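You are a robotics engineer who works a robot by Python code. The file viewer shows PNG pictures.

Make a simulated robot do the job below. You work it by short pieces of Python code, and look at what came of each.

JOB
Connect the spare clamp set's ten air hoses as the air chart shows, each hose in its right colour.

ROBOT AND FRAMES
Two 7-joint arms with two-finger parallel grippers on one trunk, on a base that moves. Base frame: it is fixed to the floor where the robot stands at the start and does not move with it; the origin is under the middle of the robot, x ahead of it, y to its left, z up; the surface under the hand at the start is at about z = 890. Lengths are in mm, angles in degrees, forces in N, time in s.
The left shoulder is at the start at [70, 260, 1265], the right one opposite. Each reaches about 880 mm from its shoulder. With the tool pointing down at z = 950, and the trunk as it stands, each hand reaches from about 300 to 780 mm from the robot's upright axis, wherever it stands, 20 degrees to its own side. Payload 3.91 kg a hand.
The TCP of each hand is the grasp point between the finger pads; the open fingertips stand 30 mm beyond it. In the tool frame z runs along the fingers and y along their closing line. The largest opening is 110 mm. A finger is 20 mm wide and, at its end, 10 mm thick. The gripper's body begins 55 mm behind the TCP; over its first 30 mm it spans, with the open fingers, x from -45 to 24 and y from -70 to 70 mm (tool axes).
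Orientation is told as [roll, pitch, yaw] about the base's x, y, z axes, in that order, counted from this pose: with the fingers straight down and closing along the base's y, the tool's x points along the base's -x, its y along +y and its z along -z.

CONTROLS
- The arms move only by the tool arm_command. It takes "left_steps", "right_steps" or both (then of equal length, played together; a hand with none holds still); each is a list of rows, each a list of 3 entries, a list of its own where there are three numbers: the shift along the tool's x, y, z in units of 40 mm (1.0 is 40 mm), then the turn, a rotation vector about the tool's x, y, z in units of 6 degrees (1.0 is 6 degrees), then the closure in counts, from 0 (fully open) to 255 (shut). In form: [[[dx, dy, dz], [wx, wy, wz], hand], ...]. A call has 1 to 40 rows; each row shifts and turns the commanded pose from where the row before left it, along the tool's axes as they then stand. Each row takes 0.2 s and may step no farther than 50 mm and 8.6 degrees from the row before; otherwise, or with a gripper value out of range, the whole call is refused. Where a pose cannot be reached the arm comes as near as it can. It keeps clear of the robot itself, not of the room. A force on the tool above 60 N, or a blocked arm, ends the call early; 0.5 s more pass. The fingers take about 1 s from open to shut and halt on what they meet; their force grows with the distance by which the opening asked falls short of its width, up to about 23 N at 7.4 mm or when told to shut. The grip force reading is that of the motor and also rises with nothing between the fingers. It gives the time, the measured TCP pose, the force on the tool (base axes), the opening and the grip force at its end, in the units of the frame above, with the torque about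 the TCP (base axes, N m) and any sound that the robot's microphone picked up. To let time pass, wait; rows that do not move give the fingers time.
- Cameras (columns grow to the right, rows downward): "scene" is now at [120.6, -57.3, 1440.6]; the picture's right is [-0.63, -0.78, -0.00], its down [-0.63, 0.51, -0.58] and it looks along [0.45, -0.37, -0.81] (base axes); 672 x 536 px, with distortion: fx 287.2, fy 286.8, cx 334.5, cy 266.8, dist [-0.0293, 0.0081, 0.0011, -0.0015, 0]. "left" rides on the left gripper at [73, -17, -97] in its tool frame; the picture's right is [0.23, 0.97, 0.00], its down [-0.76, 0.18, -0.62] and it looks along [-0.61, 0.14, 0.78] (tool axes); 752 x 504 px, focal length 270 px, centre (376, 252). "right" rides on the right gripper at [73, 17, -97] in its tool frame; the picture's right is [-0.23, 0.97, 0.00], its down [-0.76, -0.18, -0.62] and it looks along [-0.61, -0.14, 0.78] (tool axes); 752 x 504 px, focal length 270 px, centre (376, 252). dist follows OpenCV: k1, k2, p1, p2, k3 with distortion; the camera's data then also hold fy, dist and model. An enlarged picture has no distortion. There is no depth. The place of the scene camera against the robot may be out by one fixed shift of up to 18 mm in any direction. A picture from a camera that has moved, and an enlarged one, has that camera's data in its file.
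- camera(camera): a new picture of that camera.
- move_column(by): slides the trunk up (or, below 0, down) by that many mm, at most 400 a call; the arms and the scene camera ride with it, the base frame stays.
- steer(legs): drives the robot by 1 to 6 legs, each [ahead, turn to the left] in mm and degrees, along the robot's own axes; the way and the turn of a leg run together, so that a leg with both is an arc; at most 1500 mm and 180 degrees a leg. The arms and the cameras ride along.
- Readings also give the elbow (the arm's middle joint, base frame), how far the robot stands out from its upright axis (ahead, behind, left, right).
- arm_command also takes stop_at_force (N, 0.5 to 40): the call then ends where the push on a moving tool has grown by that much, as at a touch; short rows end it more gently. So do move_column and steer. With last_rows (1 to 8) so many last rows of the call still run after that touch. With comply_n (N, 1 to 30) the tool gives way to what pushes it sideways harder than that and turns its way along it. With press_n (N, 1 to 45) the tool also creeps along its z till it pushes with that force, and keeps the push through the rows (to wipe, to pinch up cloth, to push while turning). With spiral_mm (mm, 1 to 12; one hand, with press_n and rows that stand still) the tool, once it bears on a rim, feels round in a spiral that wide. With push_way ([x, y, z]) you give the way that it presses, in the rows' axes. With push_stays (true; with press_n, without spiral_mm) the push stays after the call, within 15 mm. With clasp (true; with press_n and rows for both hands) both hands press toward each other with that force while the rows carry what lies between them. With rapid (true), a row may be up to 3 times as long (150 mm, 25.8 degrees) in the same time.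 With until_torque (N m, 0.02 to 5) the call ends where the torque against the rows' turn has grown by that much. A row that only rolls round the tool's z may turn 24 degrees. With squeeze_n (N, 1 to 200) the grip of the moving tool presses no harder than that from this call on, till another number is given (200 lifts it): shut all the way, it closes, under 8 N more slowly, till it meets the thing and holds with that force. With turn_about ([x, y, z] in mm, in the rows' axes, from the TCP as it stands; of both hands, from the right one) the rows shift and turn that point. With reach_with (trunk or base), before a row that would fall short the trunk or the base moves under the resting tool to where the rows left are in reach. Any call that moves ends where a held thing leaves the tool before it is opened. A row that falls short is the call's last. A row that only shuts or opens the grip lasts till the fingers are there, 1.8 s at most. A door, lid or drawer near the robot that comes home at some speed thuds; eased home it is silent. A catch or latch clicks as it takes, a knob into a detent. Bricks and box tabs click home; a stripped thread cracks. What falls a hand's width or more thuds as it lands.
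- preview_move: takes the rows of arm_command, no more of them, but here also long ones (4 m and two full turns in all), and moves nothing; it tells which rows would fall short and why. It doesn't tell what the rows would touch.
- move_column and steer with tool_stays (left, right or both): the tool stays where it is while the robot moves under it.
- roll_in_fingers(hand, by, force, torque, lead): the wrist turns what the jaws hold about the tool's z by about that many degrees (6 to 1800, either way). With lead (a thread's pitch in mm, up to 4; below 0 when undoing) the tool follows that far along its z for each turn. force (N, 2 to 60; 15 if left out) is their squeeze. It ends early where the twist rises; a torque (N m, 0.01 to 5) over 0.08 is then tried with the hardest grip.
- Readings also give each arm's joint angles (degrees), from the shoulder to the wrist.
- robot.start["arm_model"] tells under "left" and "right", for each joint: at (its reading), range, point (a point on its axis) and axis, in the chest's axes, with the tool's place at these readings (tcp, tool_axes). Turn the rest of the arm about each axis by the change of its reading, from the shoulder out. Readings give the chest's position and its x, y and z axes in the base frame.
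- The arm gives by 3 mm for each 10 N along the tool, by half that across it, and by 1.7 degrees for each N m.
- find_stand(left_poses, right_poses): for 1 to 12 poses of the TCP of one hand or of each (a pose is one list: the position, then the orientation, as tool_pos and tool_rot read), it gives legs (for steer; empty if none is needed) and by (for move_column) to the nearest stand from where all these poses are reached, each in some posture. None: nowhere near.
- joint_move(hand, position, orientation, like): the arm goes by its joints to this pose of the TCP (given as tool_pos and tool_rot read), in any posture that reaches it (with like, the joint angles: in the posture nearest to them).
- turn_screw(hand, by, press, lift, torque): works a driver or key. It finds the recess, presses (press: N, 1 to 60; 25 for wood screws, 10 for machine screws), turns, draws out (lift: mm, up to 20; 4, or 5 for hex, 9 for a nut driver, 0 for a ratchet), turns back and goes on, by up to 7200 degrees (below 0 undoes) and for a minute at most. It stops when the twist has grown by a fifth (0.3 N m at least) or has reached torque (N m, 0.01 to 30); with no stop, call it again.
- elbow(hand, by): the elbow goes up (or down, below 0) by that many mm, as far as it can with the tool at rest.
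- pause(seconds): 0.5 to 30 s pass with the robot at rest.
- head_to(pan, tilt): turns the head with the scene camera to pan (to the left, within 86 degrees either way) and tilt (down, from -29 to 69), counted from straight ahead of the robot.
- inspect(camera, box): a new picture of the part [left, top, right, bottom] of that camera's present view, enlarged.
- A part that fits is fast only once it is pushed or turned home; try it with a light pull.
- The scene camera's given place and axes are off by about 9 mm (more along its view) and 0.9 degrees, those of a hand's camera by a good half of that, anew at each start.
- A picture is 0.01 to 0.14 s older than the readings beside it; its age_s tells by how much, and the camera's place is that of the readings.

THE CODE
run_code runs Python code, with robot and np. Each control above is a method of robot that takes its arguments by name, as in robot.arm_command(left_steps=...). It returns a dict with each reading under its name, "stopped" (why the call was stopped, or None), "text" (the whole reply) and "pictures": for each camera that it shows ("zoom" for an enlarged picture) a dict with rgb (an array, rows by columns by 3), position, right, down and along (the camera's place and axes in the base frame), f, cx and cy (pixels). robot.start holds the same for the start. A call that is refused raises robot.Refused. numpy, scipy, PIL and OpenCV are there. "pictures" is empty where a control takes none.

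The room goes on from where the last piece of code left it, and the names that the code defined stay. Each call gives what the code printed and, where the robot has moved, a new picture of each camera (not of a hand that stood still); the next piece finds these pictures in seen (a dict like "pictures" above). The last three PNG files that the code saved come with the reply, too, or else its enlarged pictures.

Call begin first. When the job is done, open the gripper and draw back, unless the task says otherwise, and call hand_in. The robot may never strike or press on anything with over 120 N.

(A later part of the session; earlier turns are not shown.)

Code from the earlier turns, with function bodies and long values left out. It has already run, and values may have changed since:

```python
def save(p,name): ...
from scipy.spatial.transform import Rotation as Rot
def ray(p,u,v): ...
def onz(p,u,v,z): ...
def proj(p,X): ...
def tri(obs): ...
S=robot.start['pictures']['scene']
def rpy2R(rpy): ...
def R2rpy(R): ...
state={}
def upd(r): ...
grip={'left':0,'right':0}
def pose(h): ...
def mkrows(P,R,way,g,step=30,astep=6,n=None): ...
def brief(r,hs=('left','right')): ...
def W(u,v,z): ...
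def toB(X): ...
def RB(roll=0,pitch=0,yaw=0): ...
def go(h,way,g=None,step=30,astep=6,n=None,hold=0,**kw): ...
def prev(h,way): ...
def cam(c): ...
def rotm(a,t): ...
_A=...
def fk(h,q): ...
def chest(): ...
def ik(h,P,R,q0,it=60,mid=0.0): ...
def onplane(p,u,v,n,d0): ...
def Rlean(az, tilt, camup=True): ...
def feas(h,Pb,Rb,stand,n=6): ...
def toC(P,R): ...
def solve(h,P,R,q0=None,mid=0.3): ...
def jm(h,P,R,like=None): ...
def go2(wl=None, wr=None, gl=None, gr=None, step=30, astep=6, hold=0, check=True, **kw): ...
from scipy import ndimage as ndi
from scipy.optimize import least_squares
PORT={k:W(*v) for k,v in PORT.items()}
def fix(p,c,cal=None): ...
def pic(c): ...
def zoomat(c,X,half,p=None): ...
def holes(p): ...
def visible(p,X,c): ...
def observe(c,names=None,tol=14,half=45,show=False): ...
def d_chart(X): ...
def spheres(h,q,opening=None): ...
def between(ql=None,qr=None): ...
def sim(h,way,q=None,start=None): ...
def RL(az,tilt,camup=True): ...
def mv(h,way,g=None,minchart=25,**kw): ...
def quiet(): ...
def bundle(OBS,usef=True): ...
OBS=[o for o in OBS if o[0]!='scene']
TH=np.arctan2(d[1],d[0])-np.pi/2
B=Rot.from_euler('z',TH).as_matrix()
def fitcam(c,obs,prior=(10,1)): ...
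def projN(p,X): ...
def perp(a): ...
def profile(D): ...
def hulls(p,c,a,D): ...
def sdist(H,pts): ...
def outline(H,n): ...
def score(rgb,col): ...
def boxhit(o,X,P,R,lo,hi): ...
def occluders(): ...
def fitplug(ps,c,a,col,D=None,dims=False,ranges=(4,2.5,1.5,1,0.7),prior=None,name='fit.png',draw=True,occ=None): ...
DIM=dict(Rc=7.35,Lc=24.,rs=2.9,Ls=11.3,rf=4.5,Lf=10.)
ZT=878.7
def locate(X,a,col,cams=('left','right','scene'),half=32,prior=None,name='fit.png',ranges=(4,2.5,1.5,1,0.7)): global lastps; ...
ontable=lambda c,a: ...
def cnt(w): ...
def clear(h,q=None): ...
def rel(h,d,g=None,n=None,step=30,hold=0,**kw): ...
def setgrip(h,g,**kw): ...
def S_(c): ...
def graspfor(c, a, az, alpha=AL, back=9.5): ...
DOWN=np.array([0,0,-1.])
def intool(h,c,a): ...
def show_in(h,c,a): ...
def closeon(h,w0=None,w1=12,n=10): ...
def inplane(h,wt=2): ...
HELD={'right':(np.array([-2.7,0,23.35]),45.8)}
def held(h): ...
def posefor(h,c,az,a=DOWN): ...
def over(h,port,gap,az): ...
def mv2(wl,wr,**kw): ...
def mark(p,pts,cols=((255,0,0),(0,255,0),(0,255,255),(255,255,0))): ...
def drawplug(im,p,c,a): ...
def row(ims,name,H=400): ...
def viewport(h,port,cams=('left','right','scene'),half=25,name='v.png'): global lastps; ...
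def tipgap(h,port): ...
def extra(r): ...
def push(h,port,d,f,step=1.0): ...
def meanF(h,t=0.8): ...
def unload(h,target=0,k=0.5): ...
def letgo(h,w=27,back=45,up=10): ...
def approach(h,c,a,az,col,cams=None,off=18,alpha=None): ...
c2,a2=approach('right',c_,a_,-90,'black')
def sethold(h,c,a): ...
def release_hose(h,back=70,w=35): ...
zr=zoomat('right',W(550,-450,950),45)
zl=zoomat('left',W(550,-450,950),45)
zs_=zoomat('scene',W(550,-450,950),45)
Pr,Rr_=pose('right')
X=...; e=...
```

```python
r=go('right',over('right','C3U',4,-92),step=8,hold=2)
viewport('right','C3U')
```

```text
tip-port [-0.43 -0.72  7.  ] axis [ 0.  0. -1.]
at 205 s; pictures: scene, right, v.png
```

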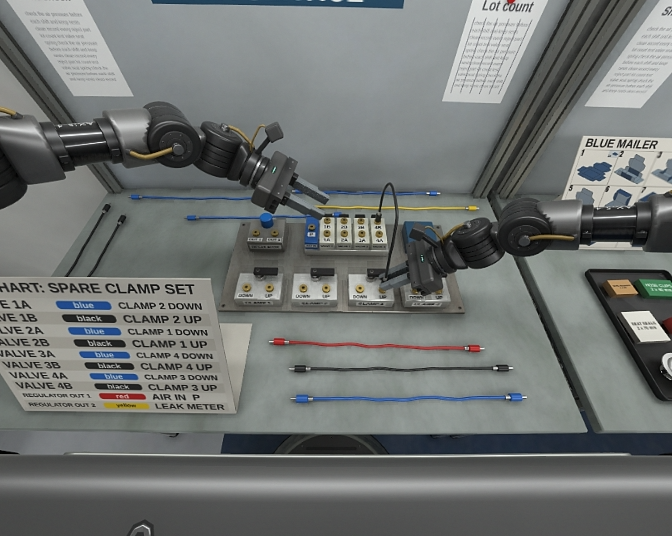

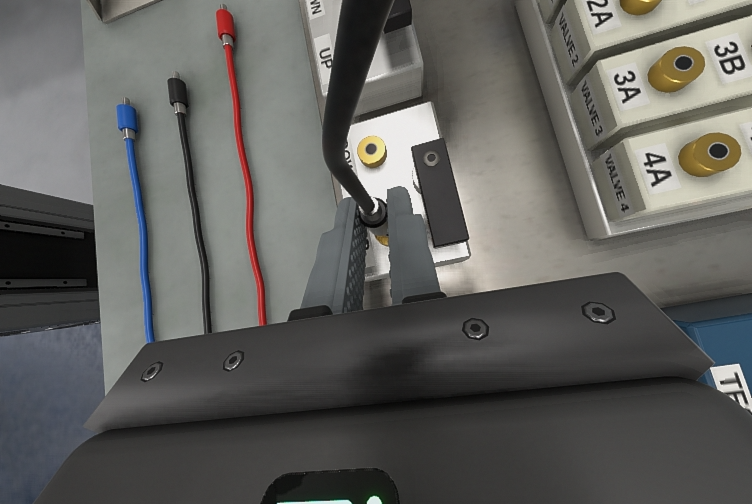

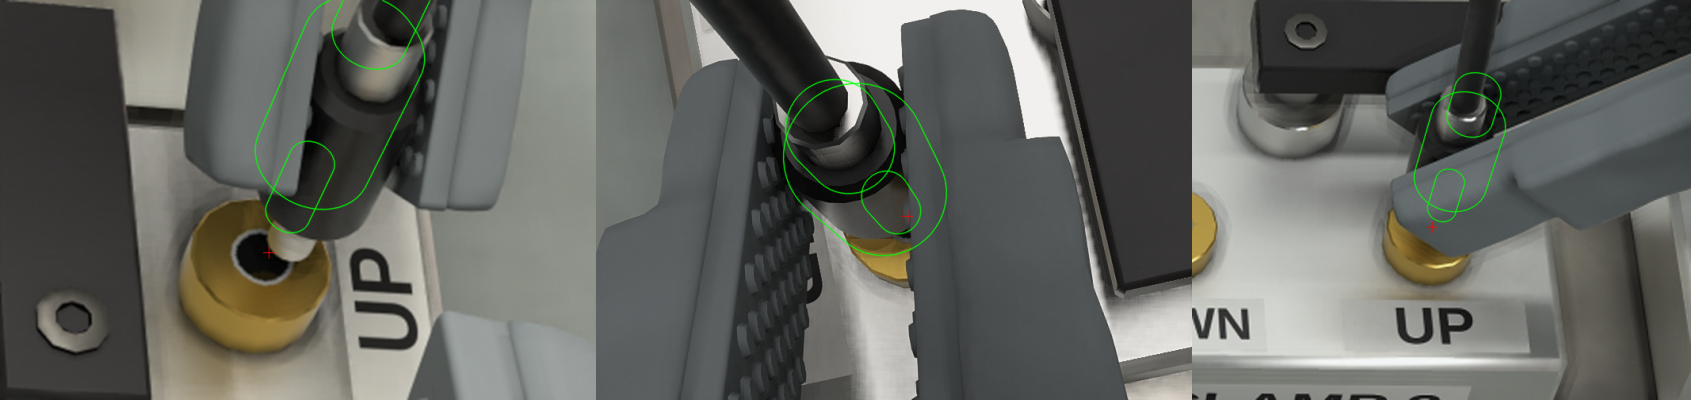

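```python
USED={'4B'}
def register(c,near,nmax=4,skip=()):
    # small pose correction of camera c from free ports; returns (Rc,t): true = Rc@(x-o)+o+t
    p=pic(c);names=[k for k in PORT if k not in USED and k not in skip and visible(p,PORT[k],c)]
    occ=occluders();names=[k for k in names if not any(boxhit(p['position'],PORT[k][None],*b_)[0] for b_ in occ)]
    names.sort(key=lambda k:np.linalg.norm(PORT[k]-near));n0=len(OBS);observe(c,names[:nmax],tol=5,half=30) if names else None
    obs=OBS[n0:];del OBS[n0:];o0=p['position']
    rays=[(ray(fix(o[1],c),o[3],o[4]),PORT[o[2]]) for o in obs]
    def res(x):
        Q=Rot.from_rotvec(np.radians(x[3:]));r=[np.cross(X-o-x[:3],Q.apply(d))/0.07 for (o,d),X in rays]
        return np.concatenate(r+[x[:3]/0.7,x[3:]/0.07])
    s=least_squares(res,np.zeros(6),loss='soft_l1',f_scale=3)
    rms=np.sqrt(np.mean(s.fun[:-6]**2))*0.07 if rays else -1
    print(' reg',c,[o[2] for o in obs],toB(s.x[:3]),s.x[3:],'rms',round(rms,2))
    return Rot.from_rotvec(np.radians(s.x[3:])).as_matrix(),s.x[:3],o0
def corr(p,reg):
    q=dict(p);Q,t,o=reg;q['position']=p['position']+t
    for k in('right','down','along'):q[k]=Q@p[k]
    return q
def truepose(h,regs):
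    P,R=pose(h)
    if h not in regs:return P,R
    Q,t,o=regs[h];return Q@(P-o)+o+t,Q@R
def occl(regs):
    o=[]
    for h in('left','right'):
        P,R=truepose(h,regs);w=state[h+'_gripper_width']/2
        for lo,hi in[([-10.8,w+0.3,0],[10.8,w+11.5,31]),([-11,w+0.3,-55],[11,w+15.5,3])]:
            o.append((P,R,np.array(lo),np.array(hi)));o.append((P,R,np.array([lo[0],-hi[1],lo[2]]),np.array([hi[0],-lo[1],hi[2]])))
        o.append((P,R,np.array([-24,-70,-100]),np.array([24,70,-55])))
    return o
def measure(h,port,col,cams=('left','right','scene'),init=None):
    regs={};ps=[]
    for cm in cams:
        p=pic(cm)
        if not visible(p,held(h)[0],cm):continue
        regs[cm]=register(cm,PORT[port]);ps.append(corr(zoomat(cm,held(h)[0]+[0,0,-4],24,p),regs[cm]))
    P,R=truepose(h,regs);o,al=init or HELD[h];t=np.radians(al);c=P+R@o;a=R@np.array([-np.sin(t),0,np.cos(t)]);a0=a.copy();c0=c.copy()
    pr=lambda c,a:np.array([(c-P)@R[:,1]*1.5,a@R[:,1]*40,np.cross(a0,a)@R[:,1]*3,(c-c0)@a0*0.1])
    c,a,inl=fitplug(ps,c,a,col,prior=pr,ranges=(3,2,1.3,0.9,0.6),occ=occl(regs))
    global lastps;lastps=ps
    o=R.T@(c-P);d=R.T@a;al=np.degrees(np.arctan2(-d[0],d[2]));tip=c+a*(12+DIM['Ls'])
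    print('in tool',o,'alpha',round(al,1),'side',round(np.degrees(np.arcsin(d[1])),1),inl,'\ntip-port',toB(tip-PORT[port]),'axis deg',np.degrees(toB(a)[:2]))
    return dict(c=c,a=a,tip=tip,o=o,al=al)
m=measure('right','C3U','black')
```

```text
reg left ['C4U', '4A', '3A'] [-0.56 -0.14  0.25] [-0.02  0.05  0.  ] rms 0.01
 reg right ['C3D', '4A', '3A'] [-0.19 -0.42 -0.69] [-0.    0.03 -0.03] rms 0.0
 reg scene ['C3D', 'C2U', '4A', '3A'] [-0.13  0.13  0.13] [-0. -0. -0.] rms 0.01
in tool [-2.16 -1.19 25.61] alpha 46.2 side -0.8 [(24, 27), (20, 32), (8, 16)] 
tip-port [-2.11  1.24  4.66] axis deg [-0.78 -0.85]
at 205 s; pictures: fit.png
```

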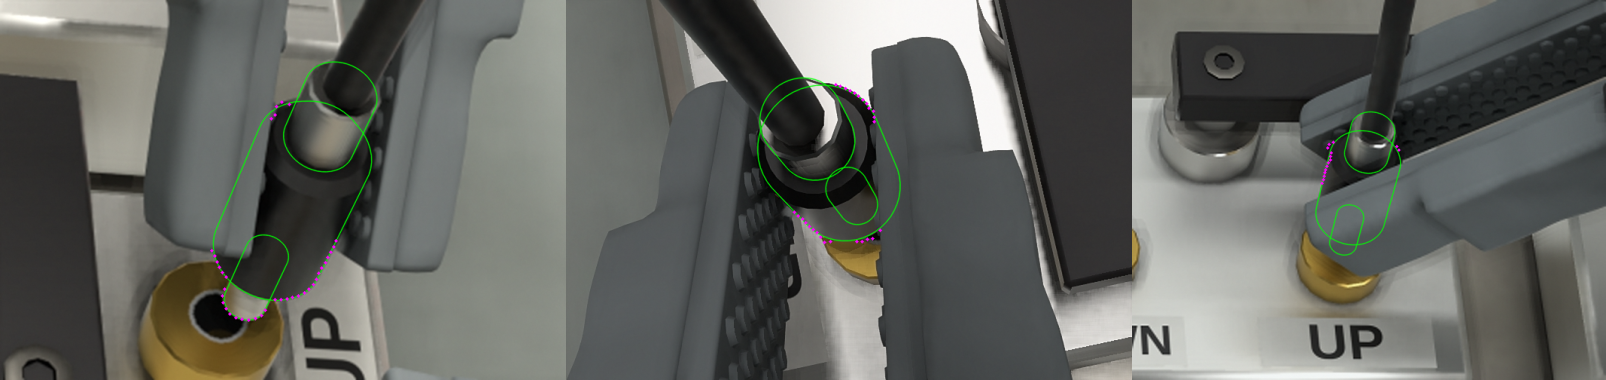

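```python
YOFF={'right':-1.0,'left':0.0}
def heard(r): return [l for l in r['text'].split('\n') if l.startswith('heard')]
def insert(h,port,m,fmax=24):
    e=PORT[port]-m['tip'];gap=-e[2]
    HELD[h]=(m['o'],m['al'])
    r=rel(h,[e[0],e[1],0],step=2,hold=2);z0=pose(h)[0][2]-gap;F0=meanF(h);snap=False
    r=rel(h,[0,0,-(gap+2)],step=1.0,stop_at_force=5)
    for i in range(12):
        F=np.array(r[h+'_wrist_force'])-F0;dep=z0-pose(h)[0][2];hs=heard(r)
        print('  depth %.1f'%dep,'F',toB(F),hs)
        if any('snap' in x or 'click' in x for x in hs):snap=True
        if snap and F[2]>13:break
        if (F[2]>6.5 and dep<1.8) or F[2]>fmax:
            print('  blocked');unload(h);return False
        r=rel(h,[F[0]*0.1,F[1]*0.1,-2.5],step=0.8,stop_at_force=8,hold=1)
    return snap
def tug(h):
    unload(h);z0=pose(h)[0][2];F=unload(h,-4);dz=pose(h)[0][2]-z0;F2=unload(h);print('  pull %.1f N moved %.1f mm; rest'%(-F[2],dz),F2);return F[2]<-2.5 and dz<2
ok=insert('right','C3U',m);print(ok)
if ok: print(tug('right'))
```

```text
depth 2.0 F [-1.13 -0.08  0.23] []
  depth 3.7 F [-0.98 -0.45  3.63] []
  depth 6.2 F [-1.03  0.5   2.83] []
  depth 7.2 F [-0.8  -0.38  6.03] []
  depth 8.3 F [-1.81  0.84  7.63] []
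  depth 11.3 F [-0.96  0.31  9.03] []
  depth 12.5 F [-1.01 -1.21  9.33] ['heard: snap']
  depth 12.6 F [-0.49  0.49 15.63] []
True
  pull 3.3 N moved 0.9 mm; rest [ 1.19 -1.12 -0.17]
True
at 233 s; pictures: scene, right
```

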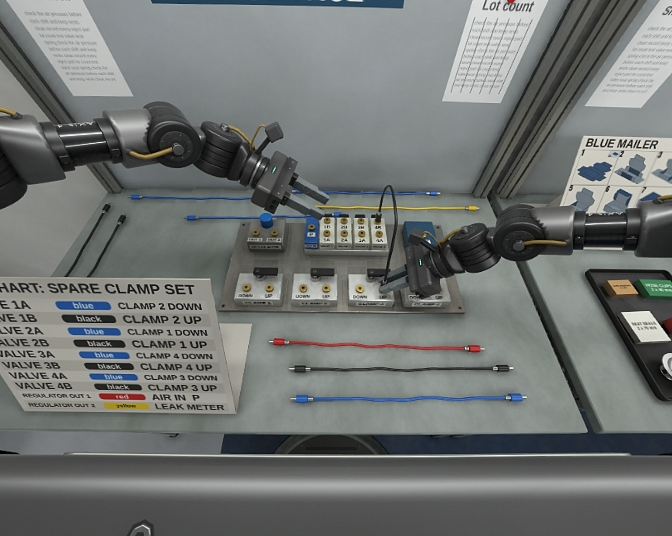

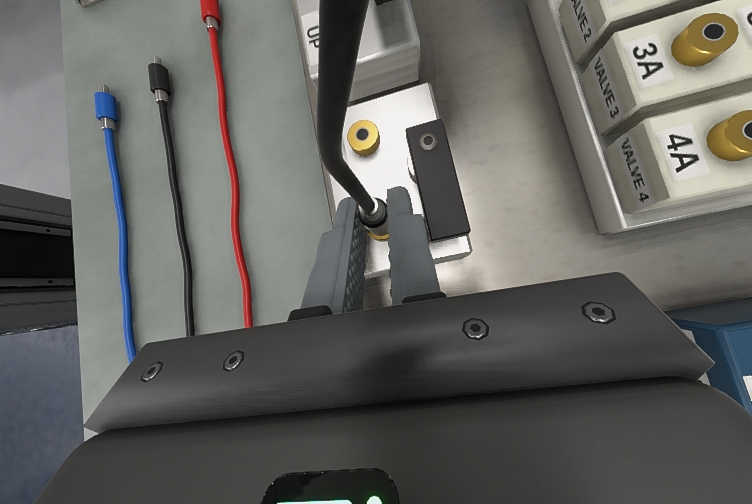

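```python
def letgo(h,w=21,back=45,up=15):
    rows=[[[0,0,0],[0,0,0],cnt(x)] for x in(15,18,w,w,w,w,w)]
    grip[h]=cnt(w);r=upd(robot.arm_command(**{h+'_steps':rows}))
    if heard(r):print(heard(r))
    P,R=pose(h);r=go(h,(P-R[:,2]*back+[0,0,up],R),step=6,stop_at_force=8);print(h,'w',r[h+'_gripper_width'],heard(r));return r
letgo('right');USED.add('C3U')
r=mv('right',[(W(560,-620,1120),RL(-90,55))],hold=2)
upd(robot.pause(seconds=2))
save(zoomat('left',PORT['C3U']+[0,0,12],30),'a.png')
```

```text
right w 21.7 []
right [ 561.1  -621.17 1121.6 ] q [  97.   60. -114.   99.  -30.   40. -125.] pred [  96.   60. -113.   99.  -30.   40. -126.] {'chart': 445, 'wall': 300, 'low': 1099} btw 265 F [0.0, 0.4, 0.4]
at 242 s; pictures: scene, right, a.png
```

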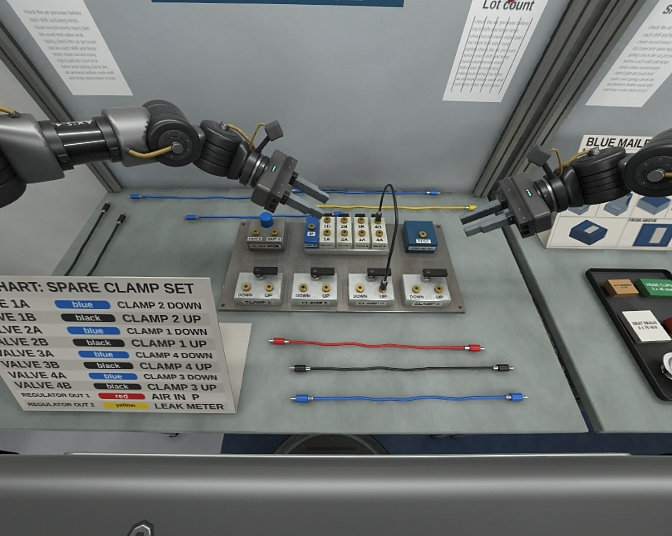

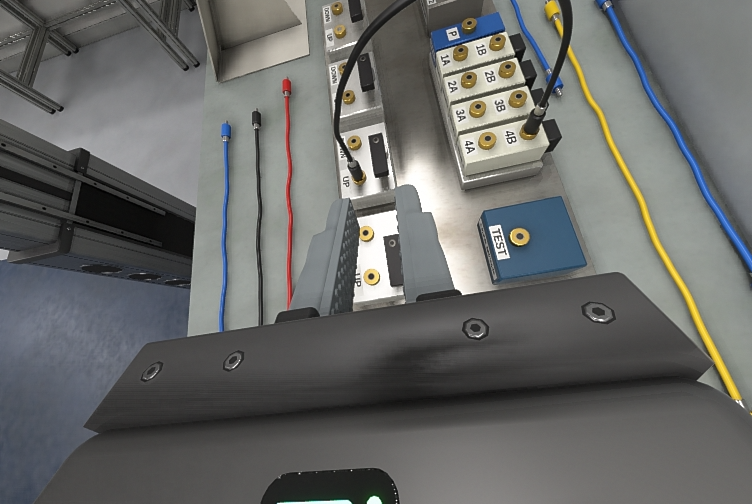

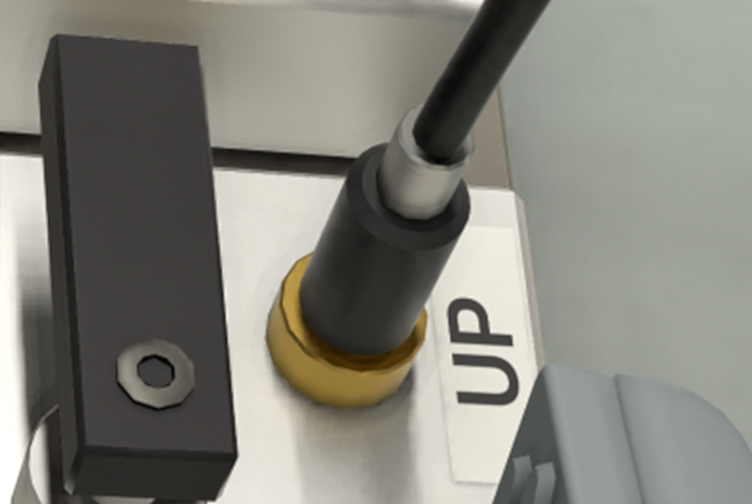

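```python
r=mv('left',[(W(600,-200,1150),RL(80,50))],g=cnt(40))
for way in ([(W(420,-680,1100),RL(-90,25)),(W(288,-679,950),RL(-90,0)),(W(288,-679,910),RL(-90,0))],):
    print(prev('right',way),sim('right',way))
st=toB(chest()[0]);print(st)
for du in(0,-80,-150):
    for cu in(True,False):print(du,cu,feas('right',(288,-679,910),Rlean(-90,0,cu),st+[du,0,0],5))
robot.head_to(pan=0,tilt=0);save(pic('scene'),'a.png');upd(robot.head_to(pan=0,tilt=55));0
```

```text
left [ 601.36 -200.03 1150.9 ] q [  98.   40. -108.   92.  -36.   40. -121.] pred [  99.   40. -109.   92.  -35.   40. -121.] {'chart': 110, 'wall': 246, 'low': 1128} btw 367 F [0.7, -0.3, 0.1]
right hand would fall short: row 2 (row 2: joint 3, 4 at its end (1 is at the shoulder); short by 58.0 mm and 7.0 degrees; another posture of the arm reaches the last pose; with reach_with the robot looks for a place from which the rows are in reach) (array([  86.,   47., -145.,  139.,  -45.,  -42., -105.]), np.float64(3.7), {'chart': 414, 'wall': 335, 'low': 879, 'other': 390})
[  43.44 -347.96 1345.7 ]
0 True (np.float64(4.817475330951822), array([  78.34,  -12.96,  132.58,  139.18,   66.12,  -40.94, -121.69]), array([ 475.14, -545.18, 1249.86]))
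0 False (np.float64(4.7948091560419925), array([ 78.2 , -13.07, 132.37, 139.21,  66.4 , -40.93,  58.26]), array([ 474.83, -544.55, 1249.1 ]))
-80 True (np.float64(3.0595624739928446), array([  84.86,  -19.94,  130.31,  127.8 ,   57.26,  -28.39, -101.15]), array([ 393.71, -500.95, 1293.39]))
-80 False (np.float64(16.22790642334715), array([  71.68,   54.46, -109.49,  127.62,  -67.77,  -29.02,   69.21]), array([ 261.26, -898.76, 1259.54]))
-150 True (np.float64(1.7611821110175043), array([ 88.32, -21.24, 129.81, 116.14,  53.2 , -18.05, -89.43]), array([ 323.77, -492.89, 1315.52]))
-150 False (np.float64(17.407331796466778), array([  75.23,   50.61, -108.06,  115.32,  -66.59,  -20.75,   61.86]), array([ 214.92, -881.56, 1269.64]))
at 246 s; pictures: scene, left, a.png
```

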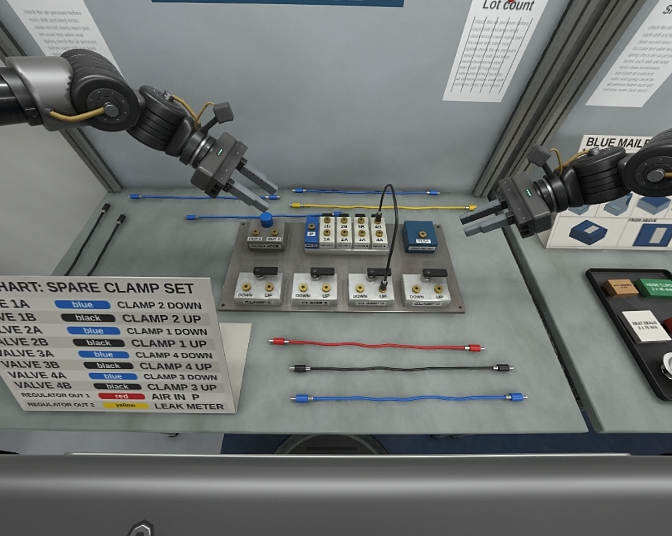

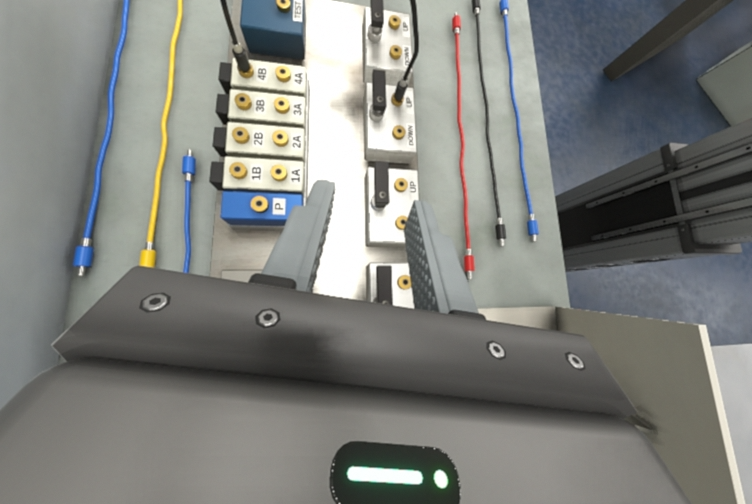

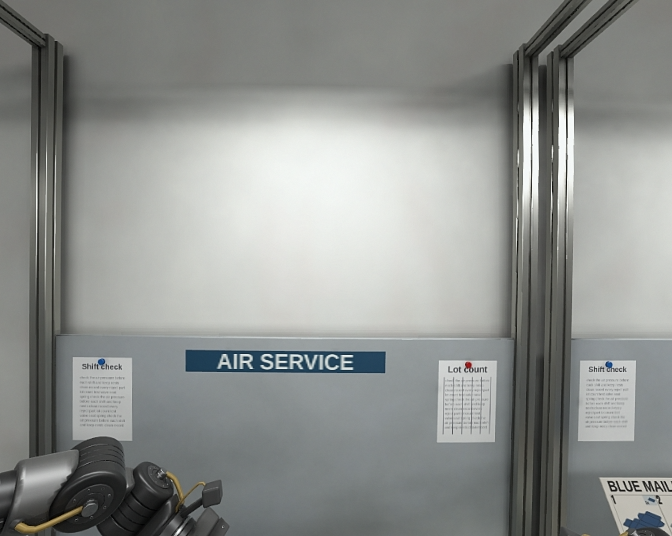

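```python
def drive(d):
    c,C=chest();f=C[:,0].copy();f[2]=0;mn=1e9
    for t in np.linspace(0,1,8):
        for h in('left','right'):
            s=spheres(h,state[h+'_joint angles']);X=s[:,:3]+f*d*t;mn=min(mn,(d_chart(X)-s[:,3]).min(),(935-(X@B)[:,0]-s[:,3]).min())
    if mn<25:print('NOT DRIVEN',mn);return None
    r=upd(robot.steer(legs=[[float(d),0]]));print('stand',toB(chest()[0]),'heading',r['robot x, y, heading'][2]-np.degrees(TH),'min clear',round(mn),r['stopped'],heard(r));return r
r=mv('left',[(W(620,-230,1260),RL(85,45))])
r=mv('right',[(W(560,-680,1150),RL(-90,30))],g=cnt(30))
drive(-110)
way=[(W(380,-680,1080),RL(-90,15)),(W(288,-679,990),RL(-90,0))]
r=mv('right',way,hold=2)
c_,a_,inl=locate(W(288.4,-725,886),-B[:,1],'blue',cams=('right','scene'),prior=ontable);print(toB(c_),toB(a_),inl)
```

```text
left [ 620.48 -229.17 1259.1 ] q [ 110.   35. -104.   91.  -44.   40. -110.] pred [ 110.   35. -104.   90.  -43.   40. -109.] {'chart': 171, 'wall': 234, 'low': 1234} btw 366 F [-0.8, 1.0, -0.6]
right [ 560.49 -678.96 1151.5 ] q [ 116.   56. -122.  101.  -53.   32. -129.] pred [ 115.   56. -121.  100.  -54.   32. -129.] {'chart': 507, 'wall': 301, 'low': 1124} btw 389 F [-0.1, -0.1, -0.3]
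stand [ -64.8 -347.1 1346.4] heading 0.24606034021071466 min clear 113 None []
right [ 285.14 -680.17  991.1 ] q [  97.   52. -125.  134.  -64.  -17. -103.] pred [ 102.   49. -133.  133.  -59.  -17. -103.] {'chart': 420, 'wall': 576, 'low': 961} btw 390 F [-0.1, -0.2, 0.1]
[ 287.86 -723.58  886.05] [ 0.01 -1.    0.  ] [(69, 69), (26, 35)]
at 254 s; pictures: scene, right, left, fit.png
```

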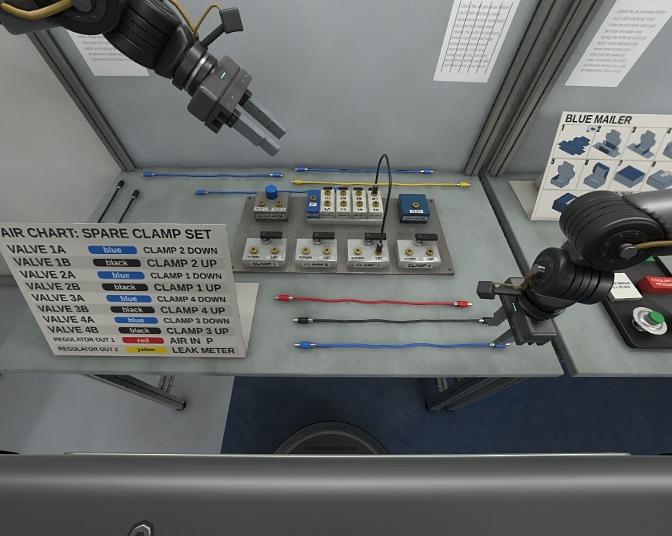

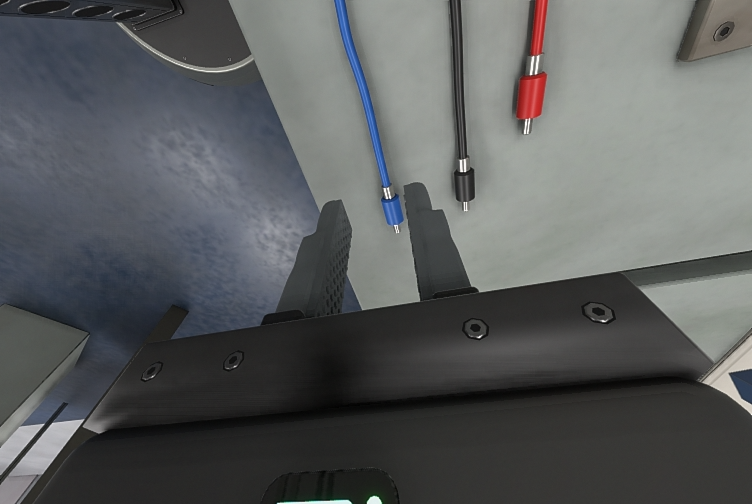

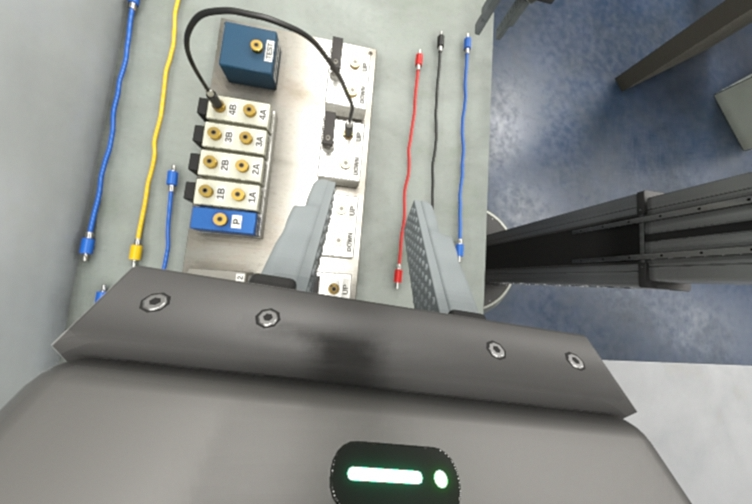

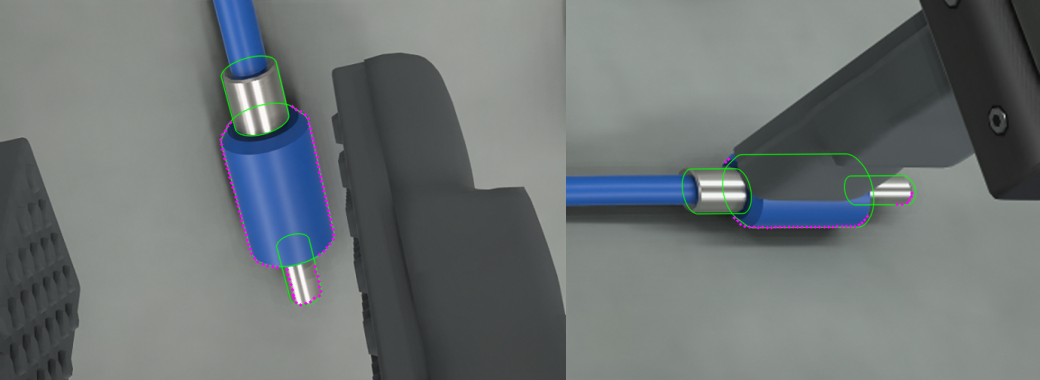

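```python
def pickhose(h,G,R,lift=60):
    P=np.r_[G[:2],ZT+31]-R[:,1]*YOFF[h]*[1,1,0]
    t=prev(h,[(P+[0,0,25],R),(P,R)])
    if 'every row' not in t:print(t);return False
    go(h,(P+[0,0,25],R),step=20,hold=1);go(h,(P+[0,0,7],R),step=9,hold=1)
    r=rel(h,[0,0,-12],step=1.5,stop_at_force=3);print('touch z',pose(h)[0][2],r[h+'_wrist_force'])
    if r[h+'_wrist_force'][2]>1.5: rel(h,[0,0,0.3+r[h+'_wrist_force'][2]*0.3])
    r=setgrip(h,255);print('w',r[h+'_gripper_width'])
    r=rel(h,[0,0,lift],step=10,hold=1);print('w',r[h+'_gripper_width'],heard(r));return 3<r[h+'_gripper_width']<8
def azof(a):
    b=toB(a);return np.degrees(np.arctan2(b[1],b[0]))
ok=pickhose('right',c_-a_*46,RL(azof(a_),0))
if ok:
    r=mv('right',[(W(330,-640,1130),RL(-90,10)),(W(400,-560,1330),RL(-90,20)),(W(420,-540,1410),RL(-90,30))],step=14,astep=4,hold=2)
```

```text
STOPPED stopped in row 6 (right hand): the force on the tool changed by as much as was asked; the commanded pose now lies on the row's line, as far along as the tool got
touch z 909.9 [0.2, 0.3, 0.5]
w 5.3
w 5.3 []
right [ 419.36 -541.18 1408.6 ] q [ 133.   40.  -99.   98.  -72.   49. -106.] pred [ 131.   40.  -96.   99.  -73.   47. -105.] {'chart': 424, 'wall': 440, 'low': 1285} btw 298 F [0.0, -0.7, -0.2]
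at 268 s; pictures: scene, right
```

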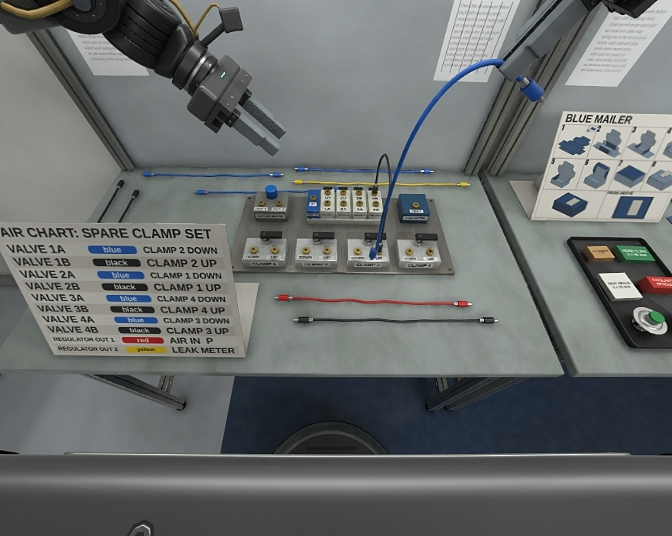

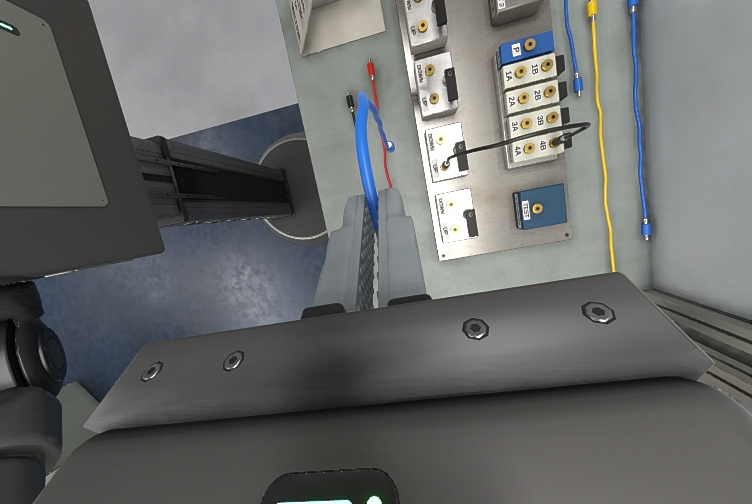

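```python
HELD['left']=(np.array([-2.5,0,24.5]),46.)
def feasq(h,P,R,du=0,dz=0,dv=0,q0=(90,20,-115,85,-30,20,-110)):
    c,C=chest();c=c+W(du,dv,dz);q,ep,er,pts=ik(h,C.T@(P-c),C.T@R,np.array(q0,float),it=80,mid=0.3)
    m=_A[h];old=state['chest position'];state['chest position']=list(c);cl=clear(h,q);state['chest position']=old
    return q.round(),round(max(ep,er),1),'margin',round(np.min(np.minimum(q-m['lo'],m['hi']-q))),cl
for du in(110,165,220):
    for port,az in(('4A',90),('C3D',90),('3B',90),('3A',90)):print(du,port,feasq('left',*over('left',port,-12,az),du))
```

```text
110 4A (array([  77.,   -2., -105.,   45.,  -32.,   29., -121.]), np.float64(0.0), 'margin', 21, {'chart': 43, 'wall': 183, 'low': 955})
110 C3D (array([  66.,   21.,  -93.,   95.,  -36.,   -4., -118.]), np.float64(0.0), 'margin', 44, {'chart': -20, 'wall': 341, 'low': 937})
110 3B (array([  77.,   -6., -117.,   27.,  -24.,   47., -117.]), np.float64(0.0), 'margin', 17, {'chart': 41, 'wall': 137, 'low': 955})
110 3A (array([  77.,    5., -104.,   52.,  -33.,   27., -122.]), np.float64(0.0), 'margin', 28, {'chart': 46, 'wall': 183, 'low': 955})
165 4A (array([  74.,    6.,  -98.,   66.,  -35.,   14., -119.]), np.float64(0.0), 'margin', 29, {'chart': 46, 'wall': 183, 'low': 955})
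165 C3D (array([  62.,   23.,  -91.,  106.,  -38.,  -14., -116.]), np.float64(0.0), 'margin', 38, {'chart': -19, 'wall': 341, 'low': 937})
165 3B (array([  77.,    6., -103.,   56.,  -33.,   25., -122.]), np.float64(0.0), 'margin', 29, {'chart': 58, 'wall': 137, 'low': 955})
165 3A (array([  75.,   12.,  -98.,   71.,  -35.,   14., -120.]), np.float64(0.0), 'margin', 35, {'chart': 47, 'wall': 183, 'low': 955})
220 4A (array([  71.,   10.,  -95.,   81.,  -36.,    2., -116.]), np.float64(0.0), 'margin', 33, {'chart': 48, 'wall': 183, 'low': 955})
220 C3D (array([  57.,   24.,  -90.,  115.,  -39.,  -23., -114.]), np.float64(0.0), 'margin', 29, {'chart': -13, 'wall': 336, 'low': 937})
220 3B (array([  74.,   13.,  -98.,   74.,  -35.,   12., -120.]), np.float64(0.0), 'margin', 36, {'chart': 59, 'wall': 137, 'low': 955})
220 3A (array([  71.,   17.,  -95.,   86.,  -37.,    3., -118.]), np.float64(0.0), 'margin', 40, {'chart': 47, 'wall': 183, 'low': 955})
at 268 s; pictures: none, as the robot has not moved
```

```python
def column(by):
    r=upd(robot.move_column(by=float(by)));print('chest',toB(chest()[0]),r['stopped'])
column(40)
r=mv('right',[(W(380,-460,1450),RL(-90,30))],step=10,hold=1)
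drive(190)
upd(robot.pause(seconds=10));print(toB(pose('left')[0]),toB(pose('right')[0]))
```

```text
chest [ -66.64 -347.6  1383.5 ] None
right [ 380.13 -460.85 1452.1 ] q [130.  35. -90. 108. -65.  43. -86.] pred [131.  35. -90. 108. -64.  44. -86.] {'chart': 389, 'wall': 481, 'low': 1327} btw 241 F [-0.3, -0.5, -0.6]
stand [ 118.98 -347.85 1384.7 ] heading -0.15393965978928392 min clear 146 None []
[ 699.45 -230.94 1298.7 ] [ 569.46 -461.26 1450.1 ]
at 291 s; pictures: scene, right, left
```

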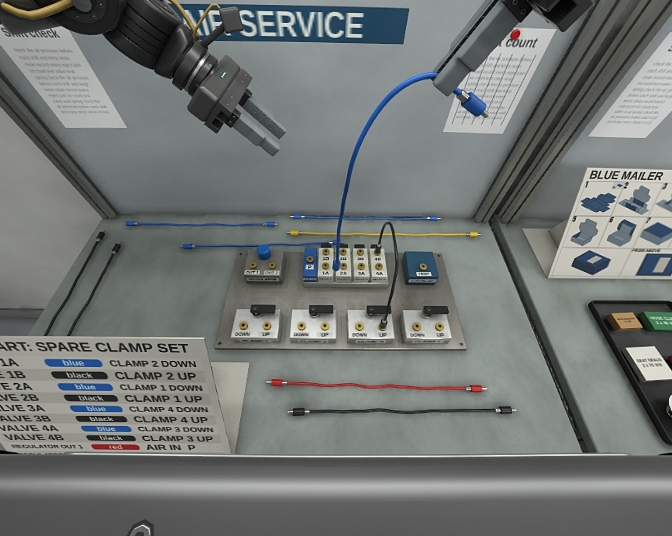

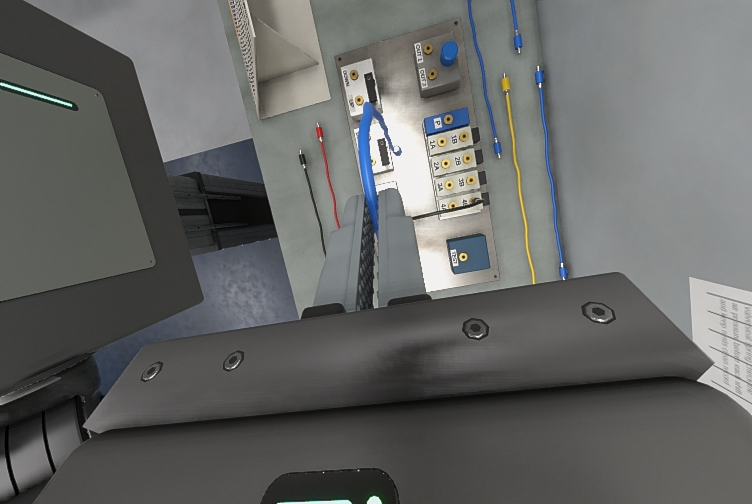

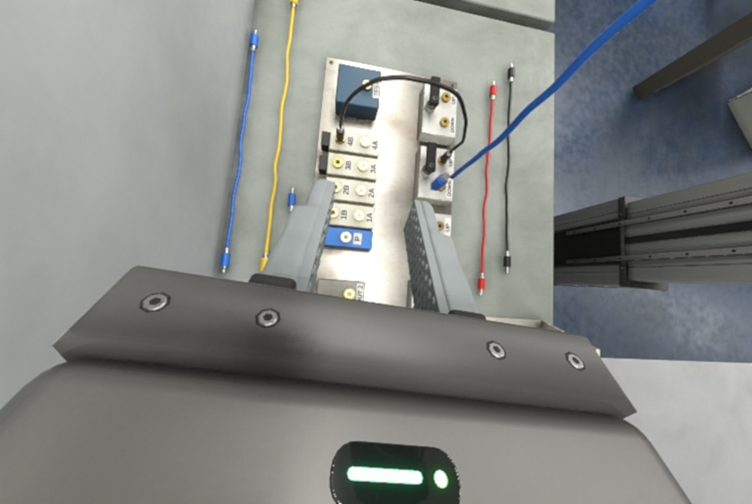

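```python
X,e=tri([(S_('scene'),338,264),(S_('right'),397,151),(S_('left'),438,184)]);print(toB(X),e)
def standoff(h,X,a,az,col,wait=6,d=55):
    P,R=graspfor(X,a,az);l=B@np.array([np.cos(np.radians(az)),np.sin(np.radians(az)),0])
    r=mv(h,[(P+l*d+[0,0,10],R)],g=cnt(42),hold=2)
    if r is None:return None,None
    upd(robot.pause(seconds=wait))
    c,a,inl=locate(X,a,col,cams=(h,'scene'),half=30,ranges=(7,4,2.5,1.5,1,0.7));print(toB(c),toB(a),inl);return c,a
c_,a_=standoff('left',X,DOWN,90,'blue')
```

```text
[ 585.18 -350.88 1082.13] [3.5767241106100705, 2.76243696464133, 2.678561822637469]
left [ 585.25 -281.59 1111.4 ] q [  89.   38. -107.  116.  -30.    3. -105.] pred [  88.   38. -107.  116.  -30.    3. -106.] {'chart': 84, 'wall': 277, 'low': 1087} btw 237 F [0.1, 0.0, 0.0]
[ 583.89 -349.13 1081.76] [-0.62  0.05 -0.78] [(4, 67), (32, 70)]
at 306 s; pictures: scene, left, fit.png
```

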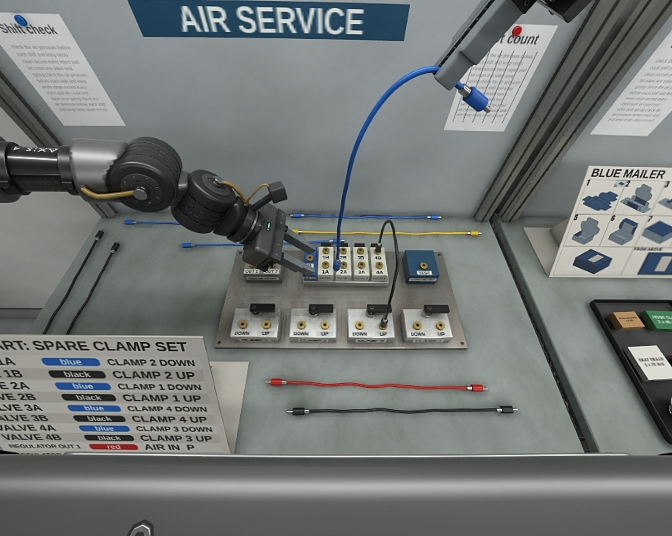

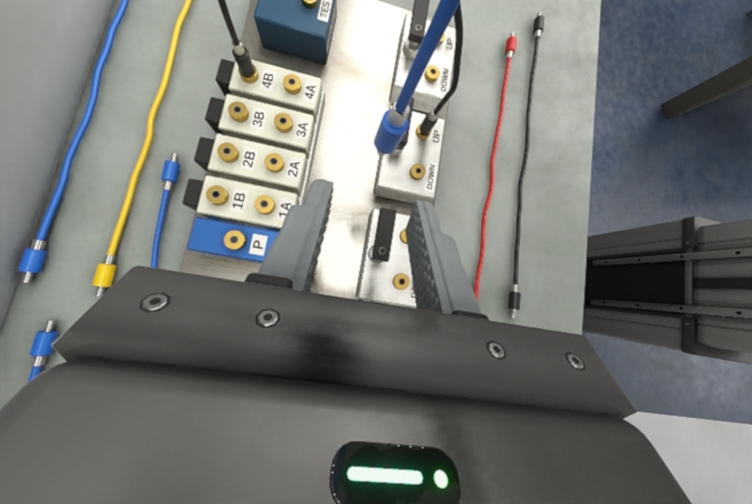

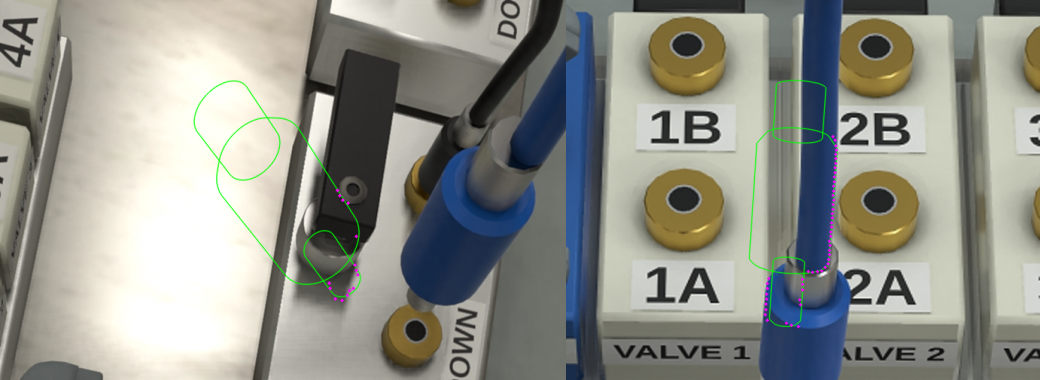

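```python
THR={'blue':0.45,'red':0.45,'yellow':0.5}
def blob(p,X,col):
    k=p['f']/((X-p['position'])@p['along']);s=score(p['rgb'],col)
    m=(s>THR[col]) if col!='black' else (np.exp(-s)-15<62)
    m=ndi.binary_closing(m,iterations=max(1,int(k*0.5)))
    d=ndi.distance_transform_edt(np.pad(m,1))[1:-1,1:-1]/k
    core=(d>4.6);lab,n=ndi.label(core);best=None;uv=projN(p,X)
    for i in range(n):
        yy,xx=np.nonzero(lab==i+1);mx=d[yy,xx].max();area=len(yy)/k/k
        if mx>10.5 or area>260 or area<8:continue
        e=np.hypot(xx.mean()-uv[0],yy.mean()-uv[1])/k
        if best is None or e<best[0]:best=(e,xx.mean(),yy.mean())
    return best
def find(X,col,cams,half=55):
    obs=[]
    for c in cams:
        z=zoomat(c,X,half);b=blob(z,X,col)
        if b:obs.append((z,b[1],b[2]))
    if len(obs)<2:print('blob not found',len(obs));return X
    Y,e=tri(obs);print('blob',toB(Y),np.round(e,1));return Y if max(e)<5 else X
upd(robot.pause(seconds=30))
for i in range(2):
    X=find(X,'blue',('left','scene'));upd(robot.pause(seconds=0.6))
c_,a_,inl=locate(X,DOWN,'blue',cams=('left','scene'),half=30);print(toB(c_),toB(a_),inl)
```

```text
blob [ 568.03 -351.18 1076.11] [0.5 0.5]
blob [ 568.03 -351.16 1076.27] [0.6 0.6]
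[ 568.32 -351.05 1083.4 ] [ 0.02  0.05 -1.  ] [(66, 68), (55, 66)]
at 342 s; pictures: scene, fit.png
```

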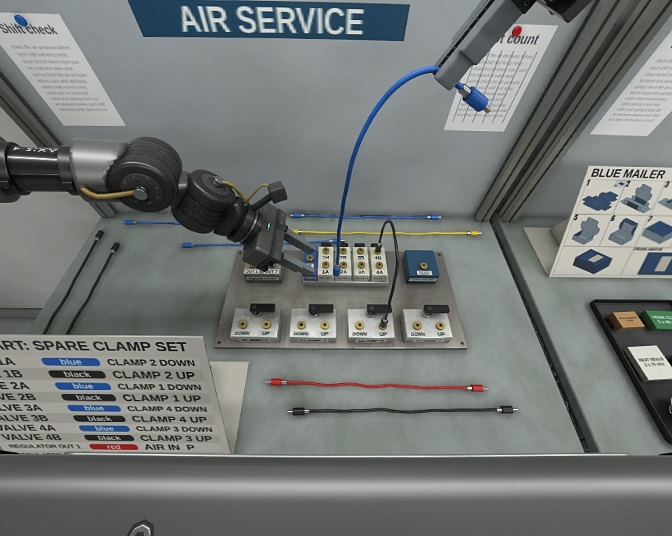

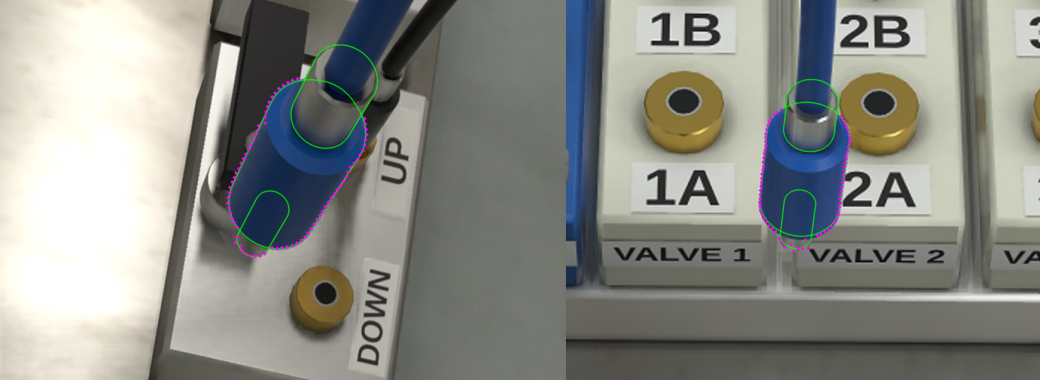

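```python
c2,a2=approach('left',c_,a_,90,'blue')
o,d=intool('left',c2,a2)
if abs(o[0]+3.2)<2.5 and abs(o[2]-23.4)<2.5 and abs(o[1])<5:
    sethold('left',c2,a2);closeon('left')
    r=mv2([posefor('left',W(600,-370,1085),90),over('left','4A',45,90)],[(W(570,-470,1370),RL(-95,45)),(W(590,-490,1270),RL(-100,60))],step=14,astep=4,hold=2)
```

```text
[ 568.49 -351.42 1083.02] [ 0.01  0.04 -1.  ] [(68, 71), (43, 43)]
in tool [-3.04 -0.17 22.84] alpha 45.8 side 0.6
held (array([-3.04,  0.  , 22.84]), 45.84130556884297)
left w 13.8 gf 23.0
left [ 677.44 -448.8  1036.1 ] q [  81.    8. -107.   77.  -27.   11. -108.] {'chart': 112, 'wall': 183, 'low': 1010} F [-0.7, -0.8, 0.4] w 13.8
right [ 592.27 -490.78 1270.5 ] q [ 94.  58. -89. 126. -32.  13. -93.] {'chart': 350, 'wall': 281, 'low': 1250} F [0.6, 0.5, -0.2] w 5.3
btw 104
at 352 s; pictures: scene, right, left, fit.png
```

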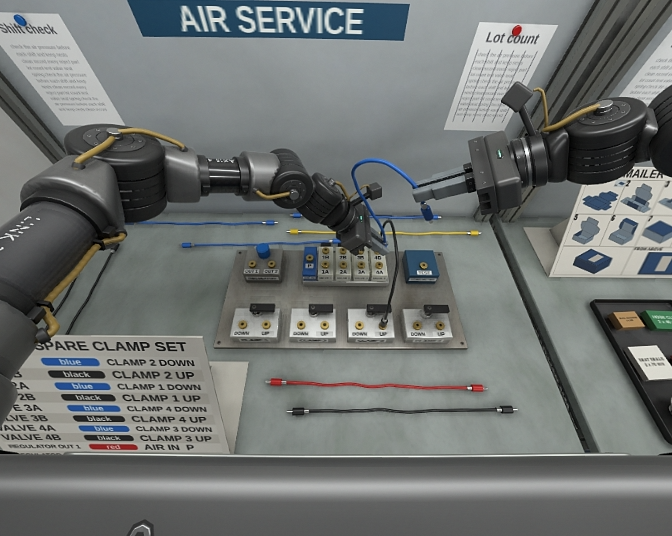

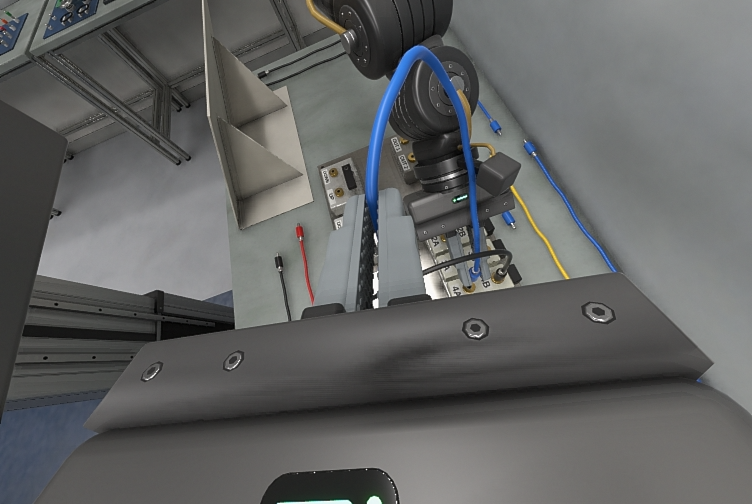

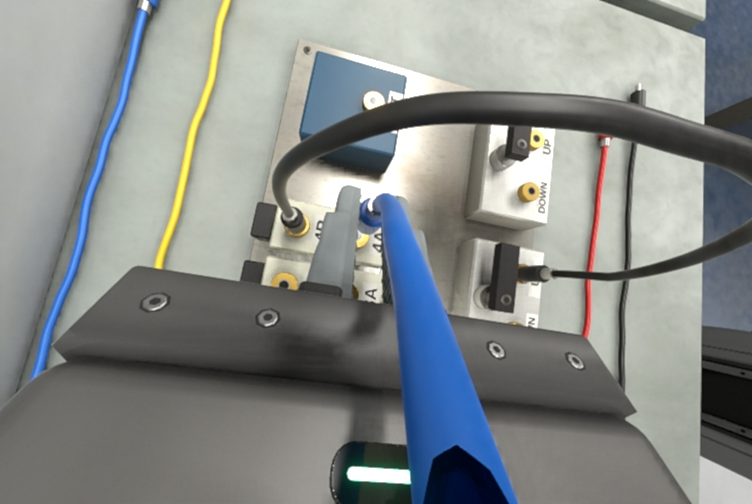

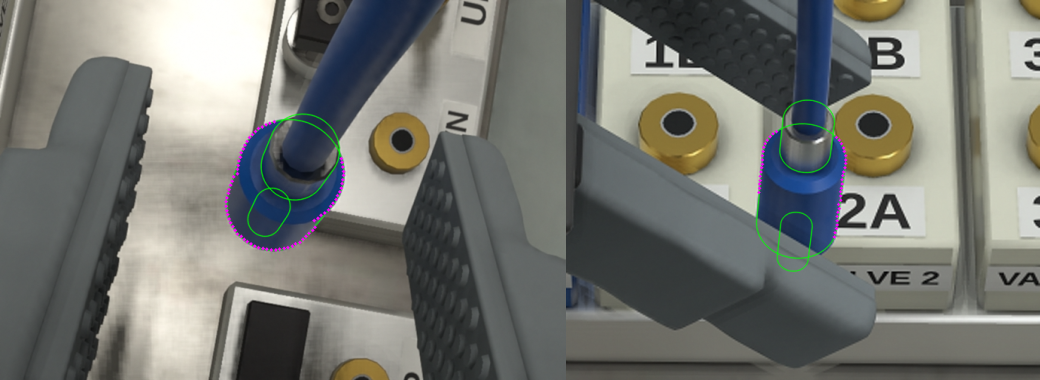

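```python
r=mv2([over('left','4A',7,90)],[(W(600,-545,1240),RL(-100,60))],step=10,astep=4,hold=3)
m=measure('left','4A','blue')
```

```text
left [ 679.54 -450.34  998.1 ] q [  76.    6. -109.   71.  -24.   12. -112.] {'chart': 99, 'wall': 182, 'low': 974} F [-0.5, 0.4, 0.5] w 13.8
right [ 597.64 -545.16 1241.4 ] q [  88.   65.  -90.  122.  -31.   19. -104.] {'chart': 394, 'wall': 274, 'low': 1220} F [0.0, -0.2, -0.1] w 5.3
btw 132
 reg left [] [0. 0. 0.] [0. 0. 0.] rms -1
 reg right ['3B', 'C2D', 'C1U'] [ 0.06  0.47 -0.03] [-0.04 -0.03  0.04] rms 0.02
 reg scene ['TEST', '1A', '1B', 'C3D'] [-0.17  0.07 -0.1 ] [-0.02 -0.    0.  ] rms 0.02
in tool [-7.36  0.45 24.79] alpha 45.4 side 0.0 [(16, 34), (21, 23), (0, 3)] 
tip-port [1.16 0.88 2.76] axis deg [-0.04 -0.63]
at 354 s; pictures: scene, right, left, fit.png
```

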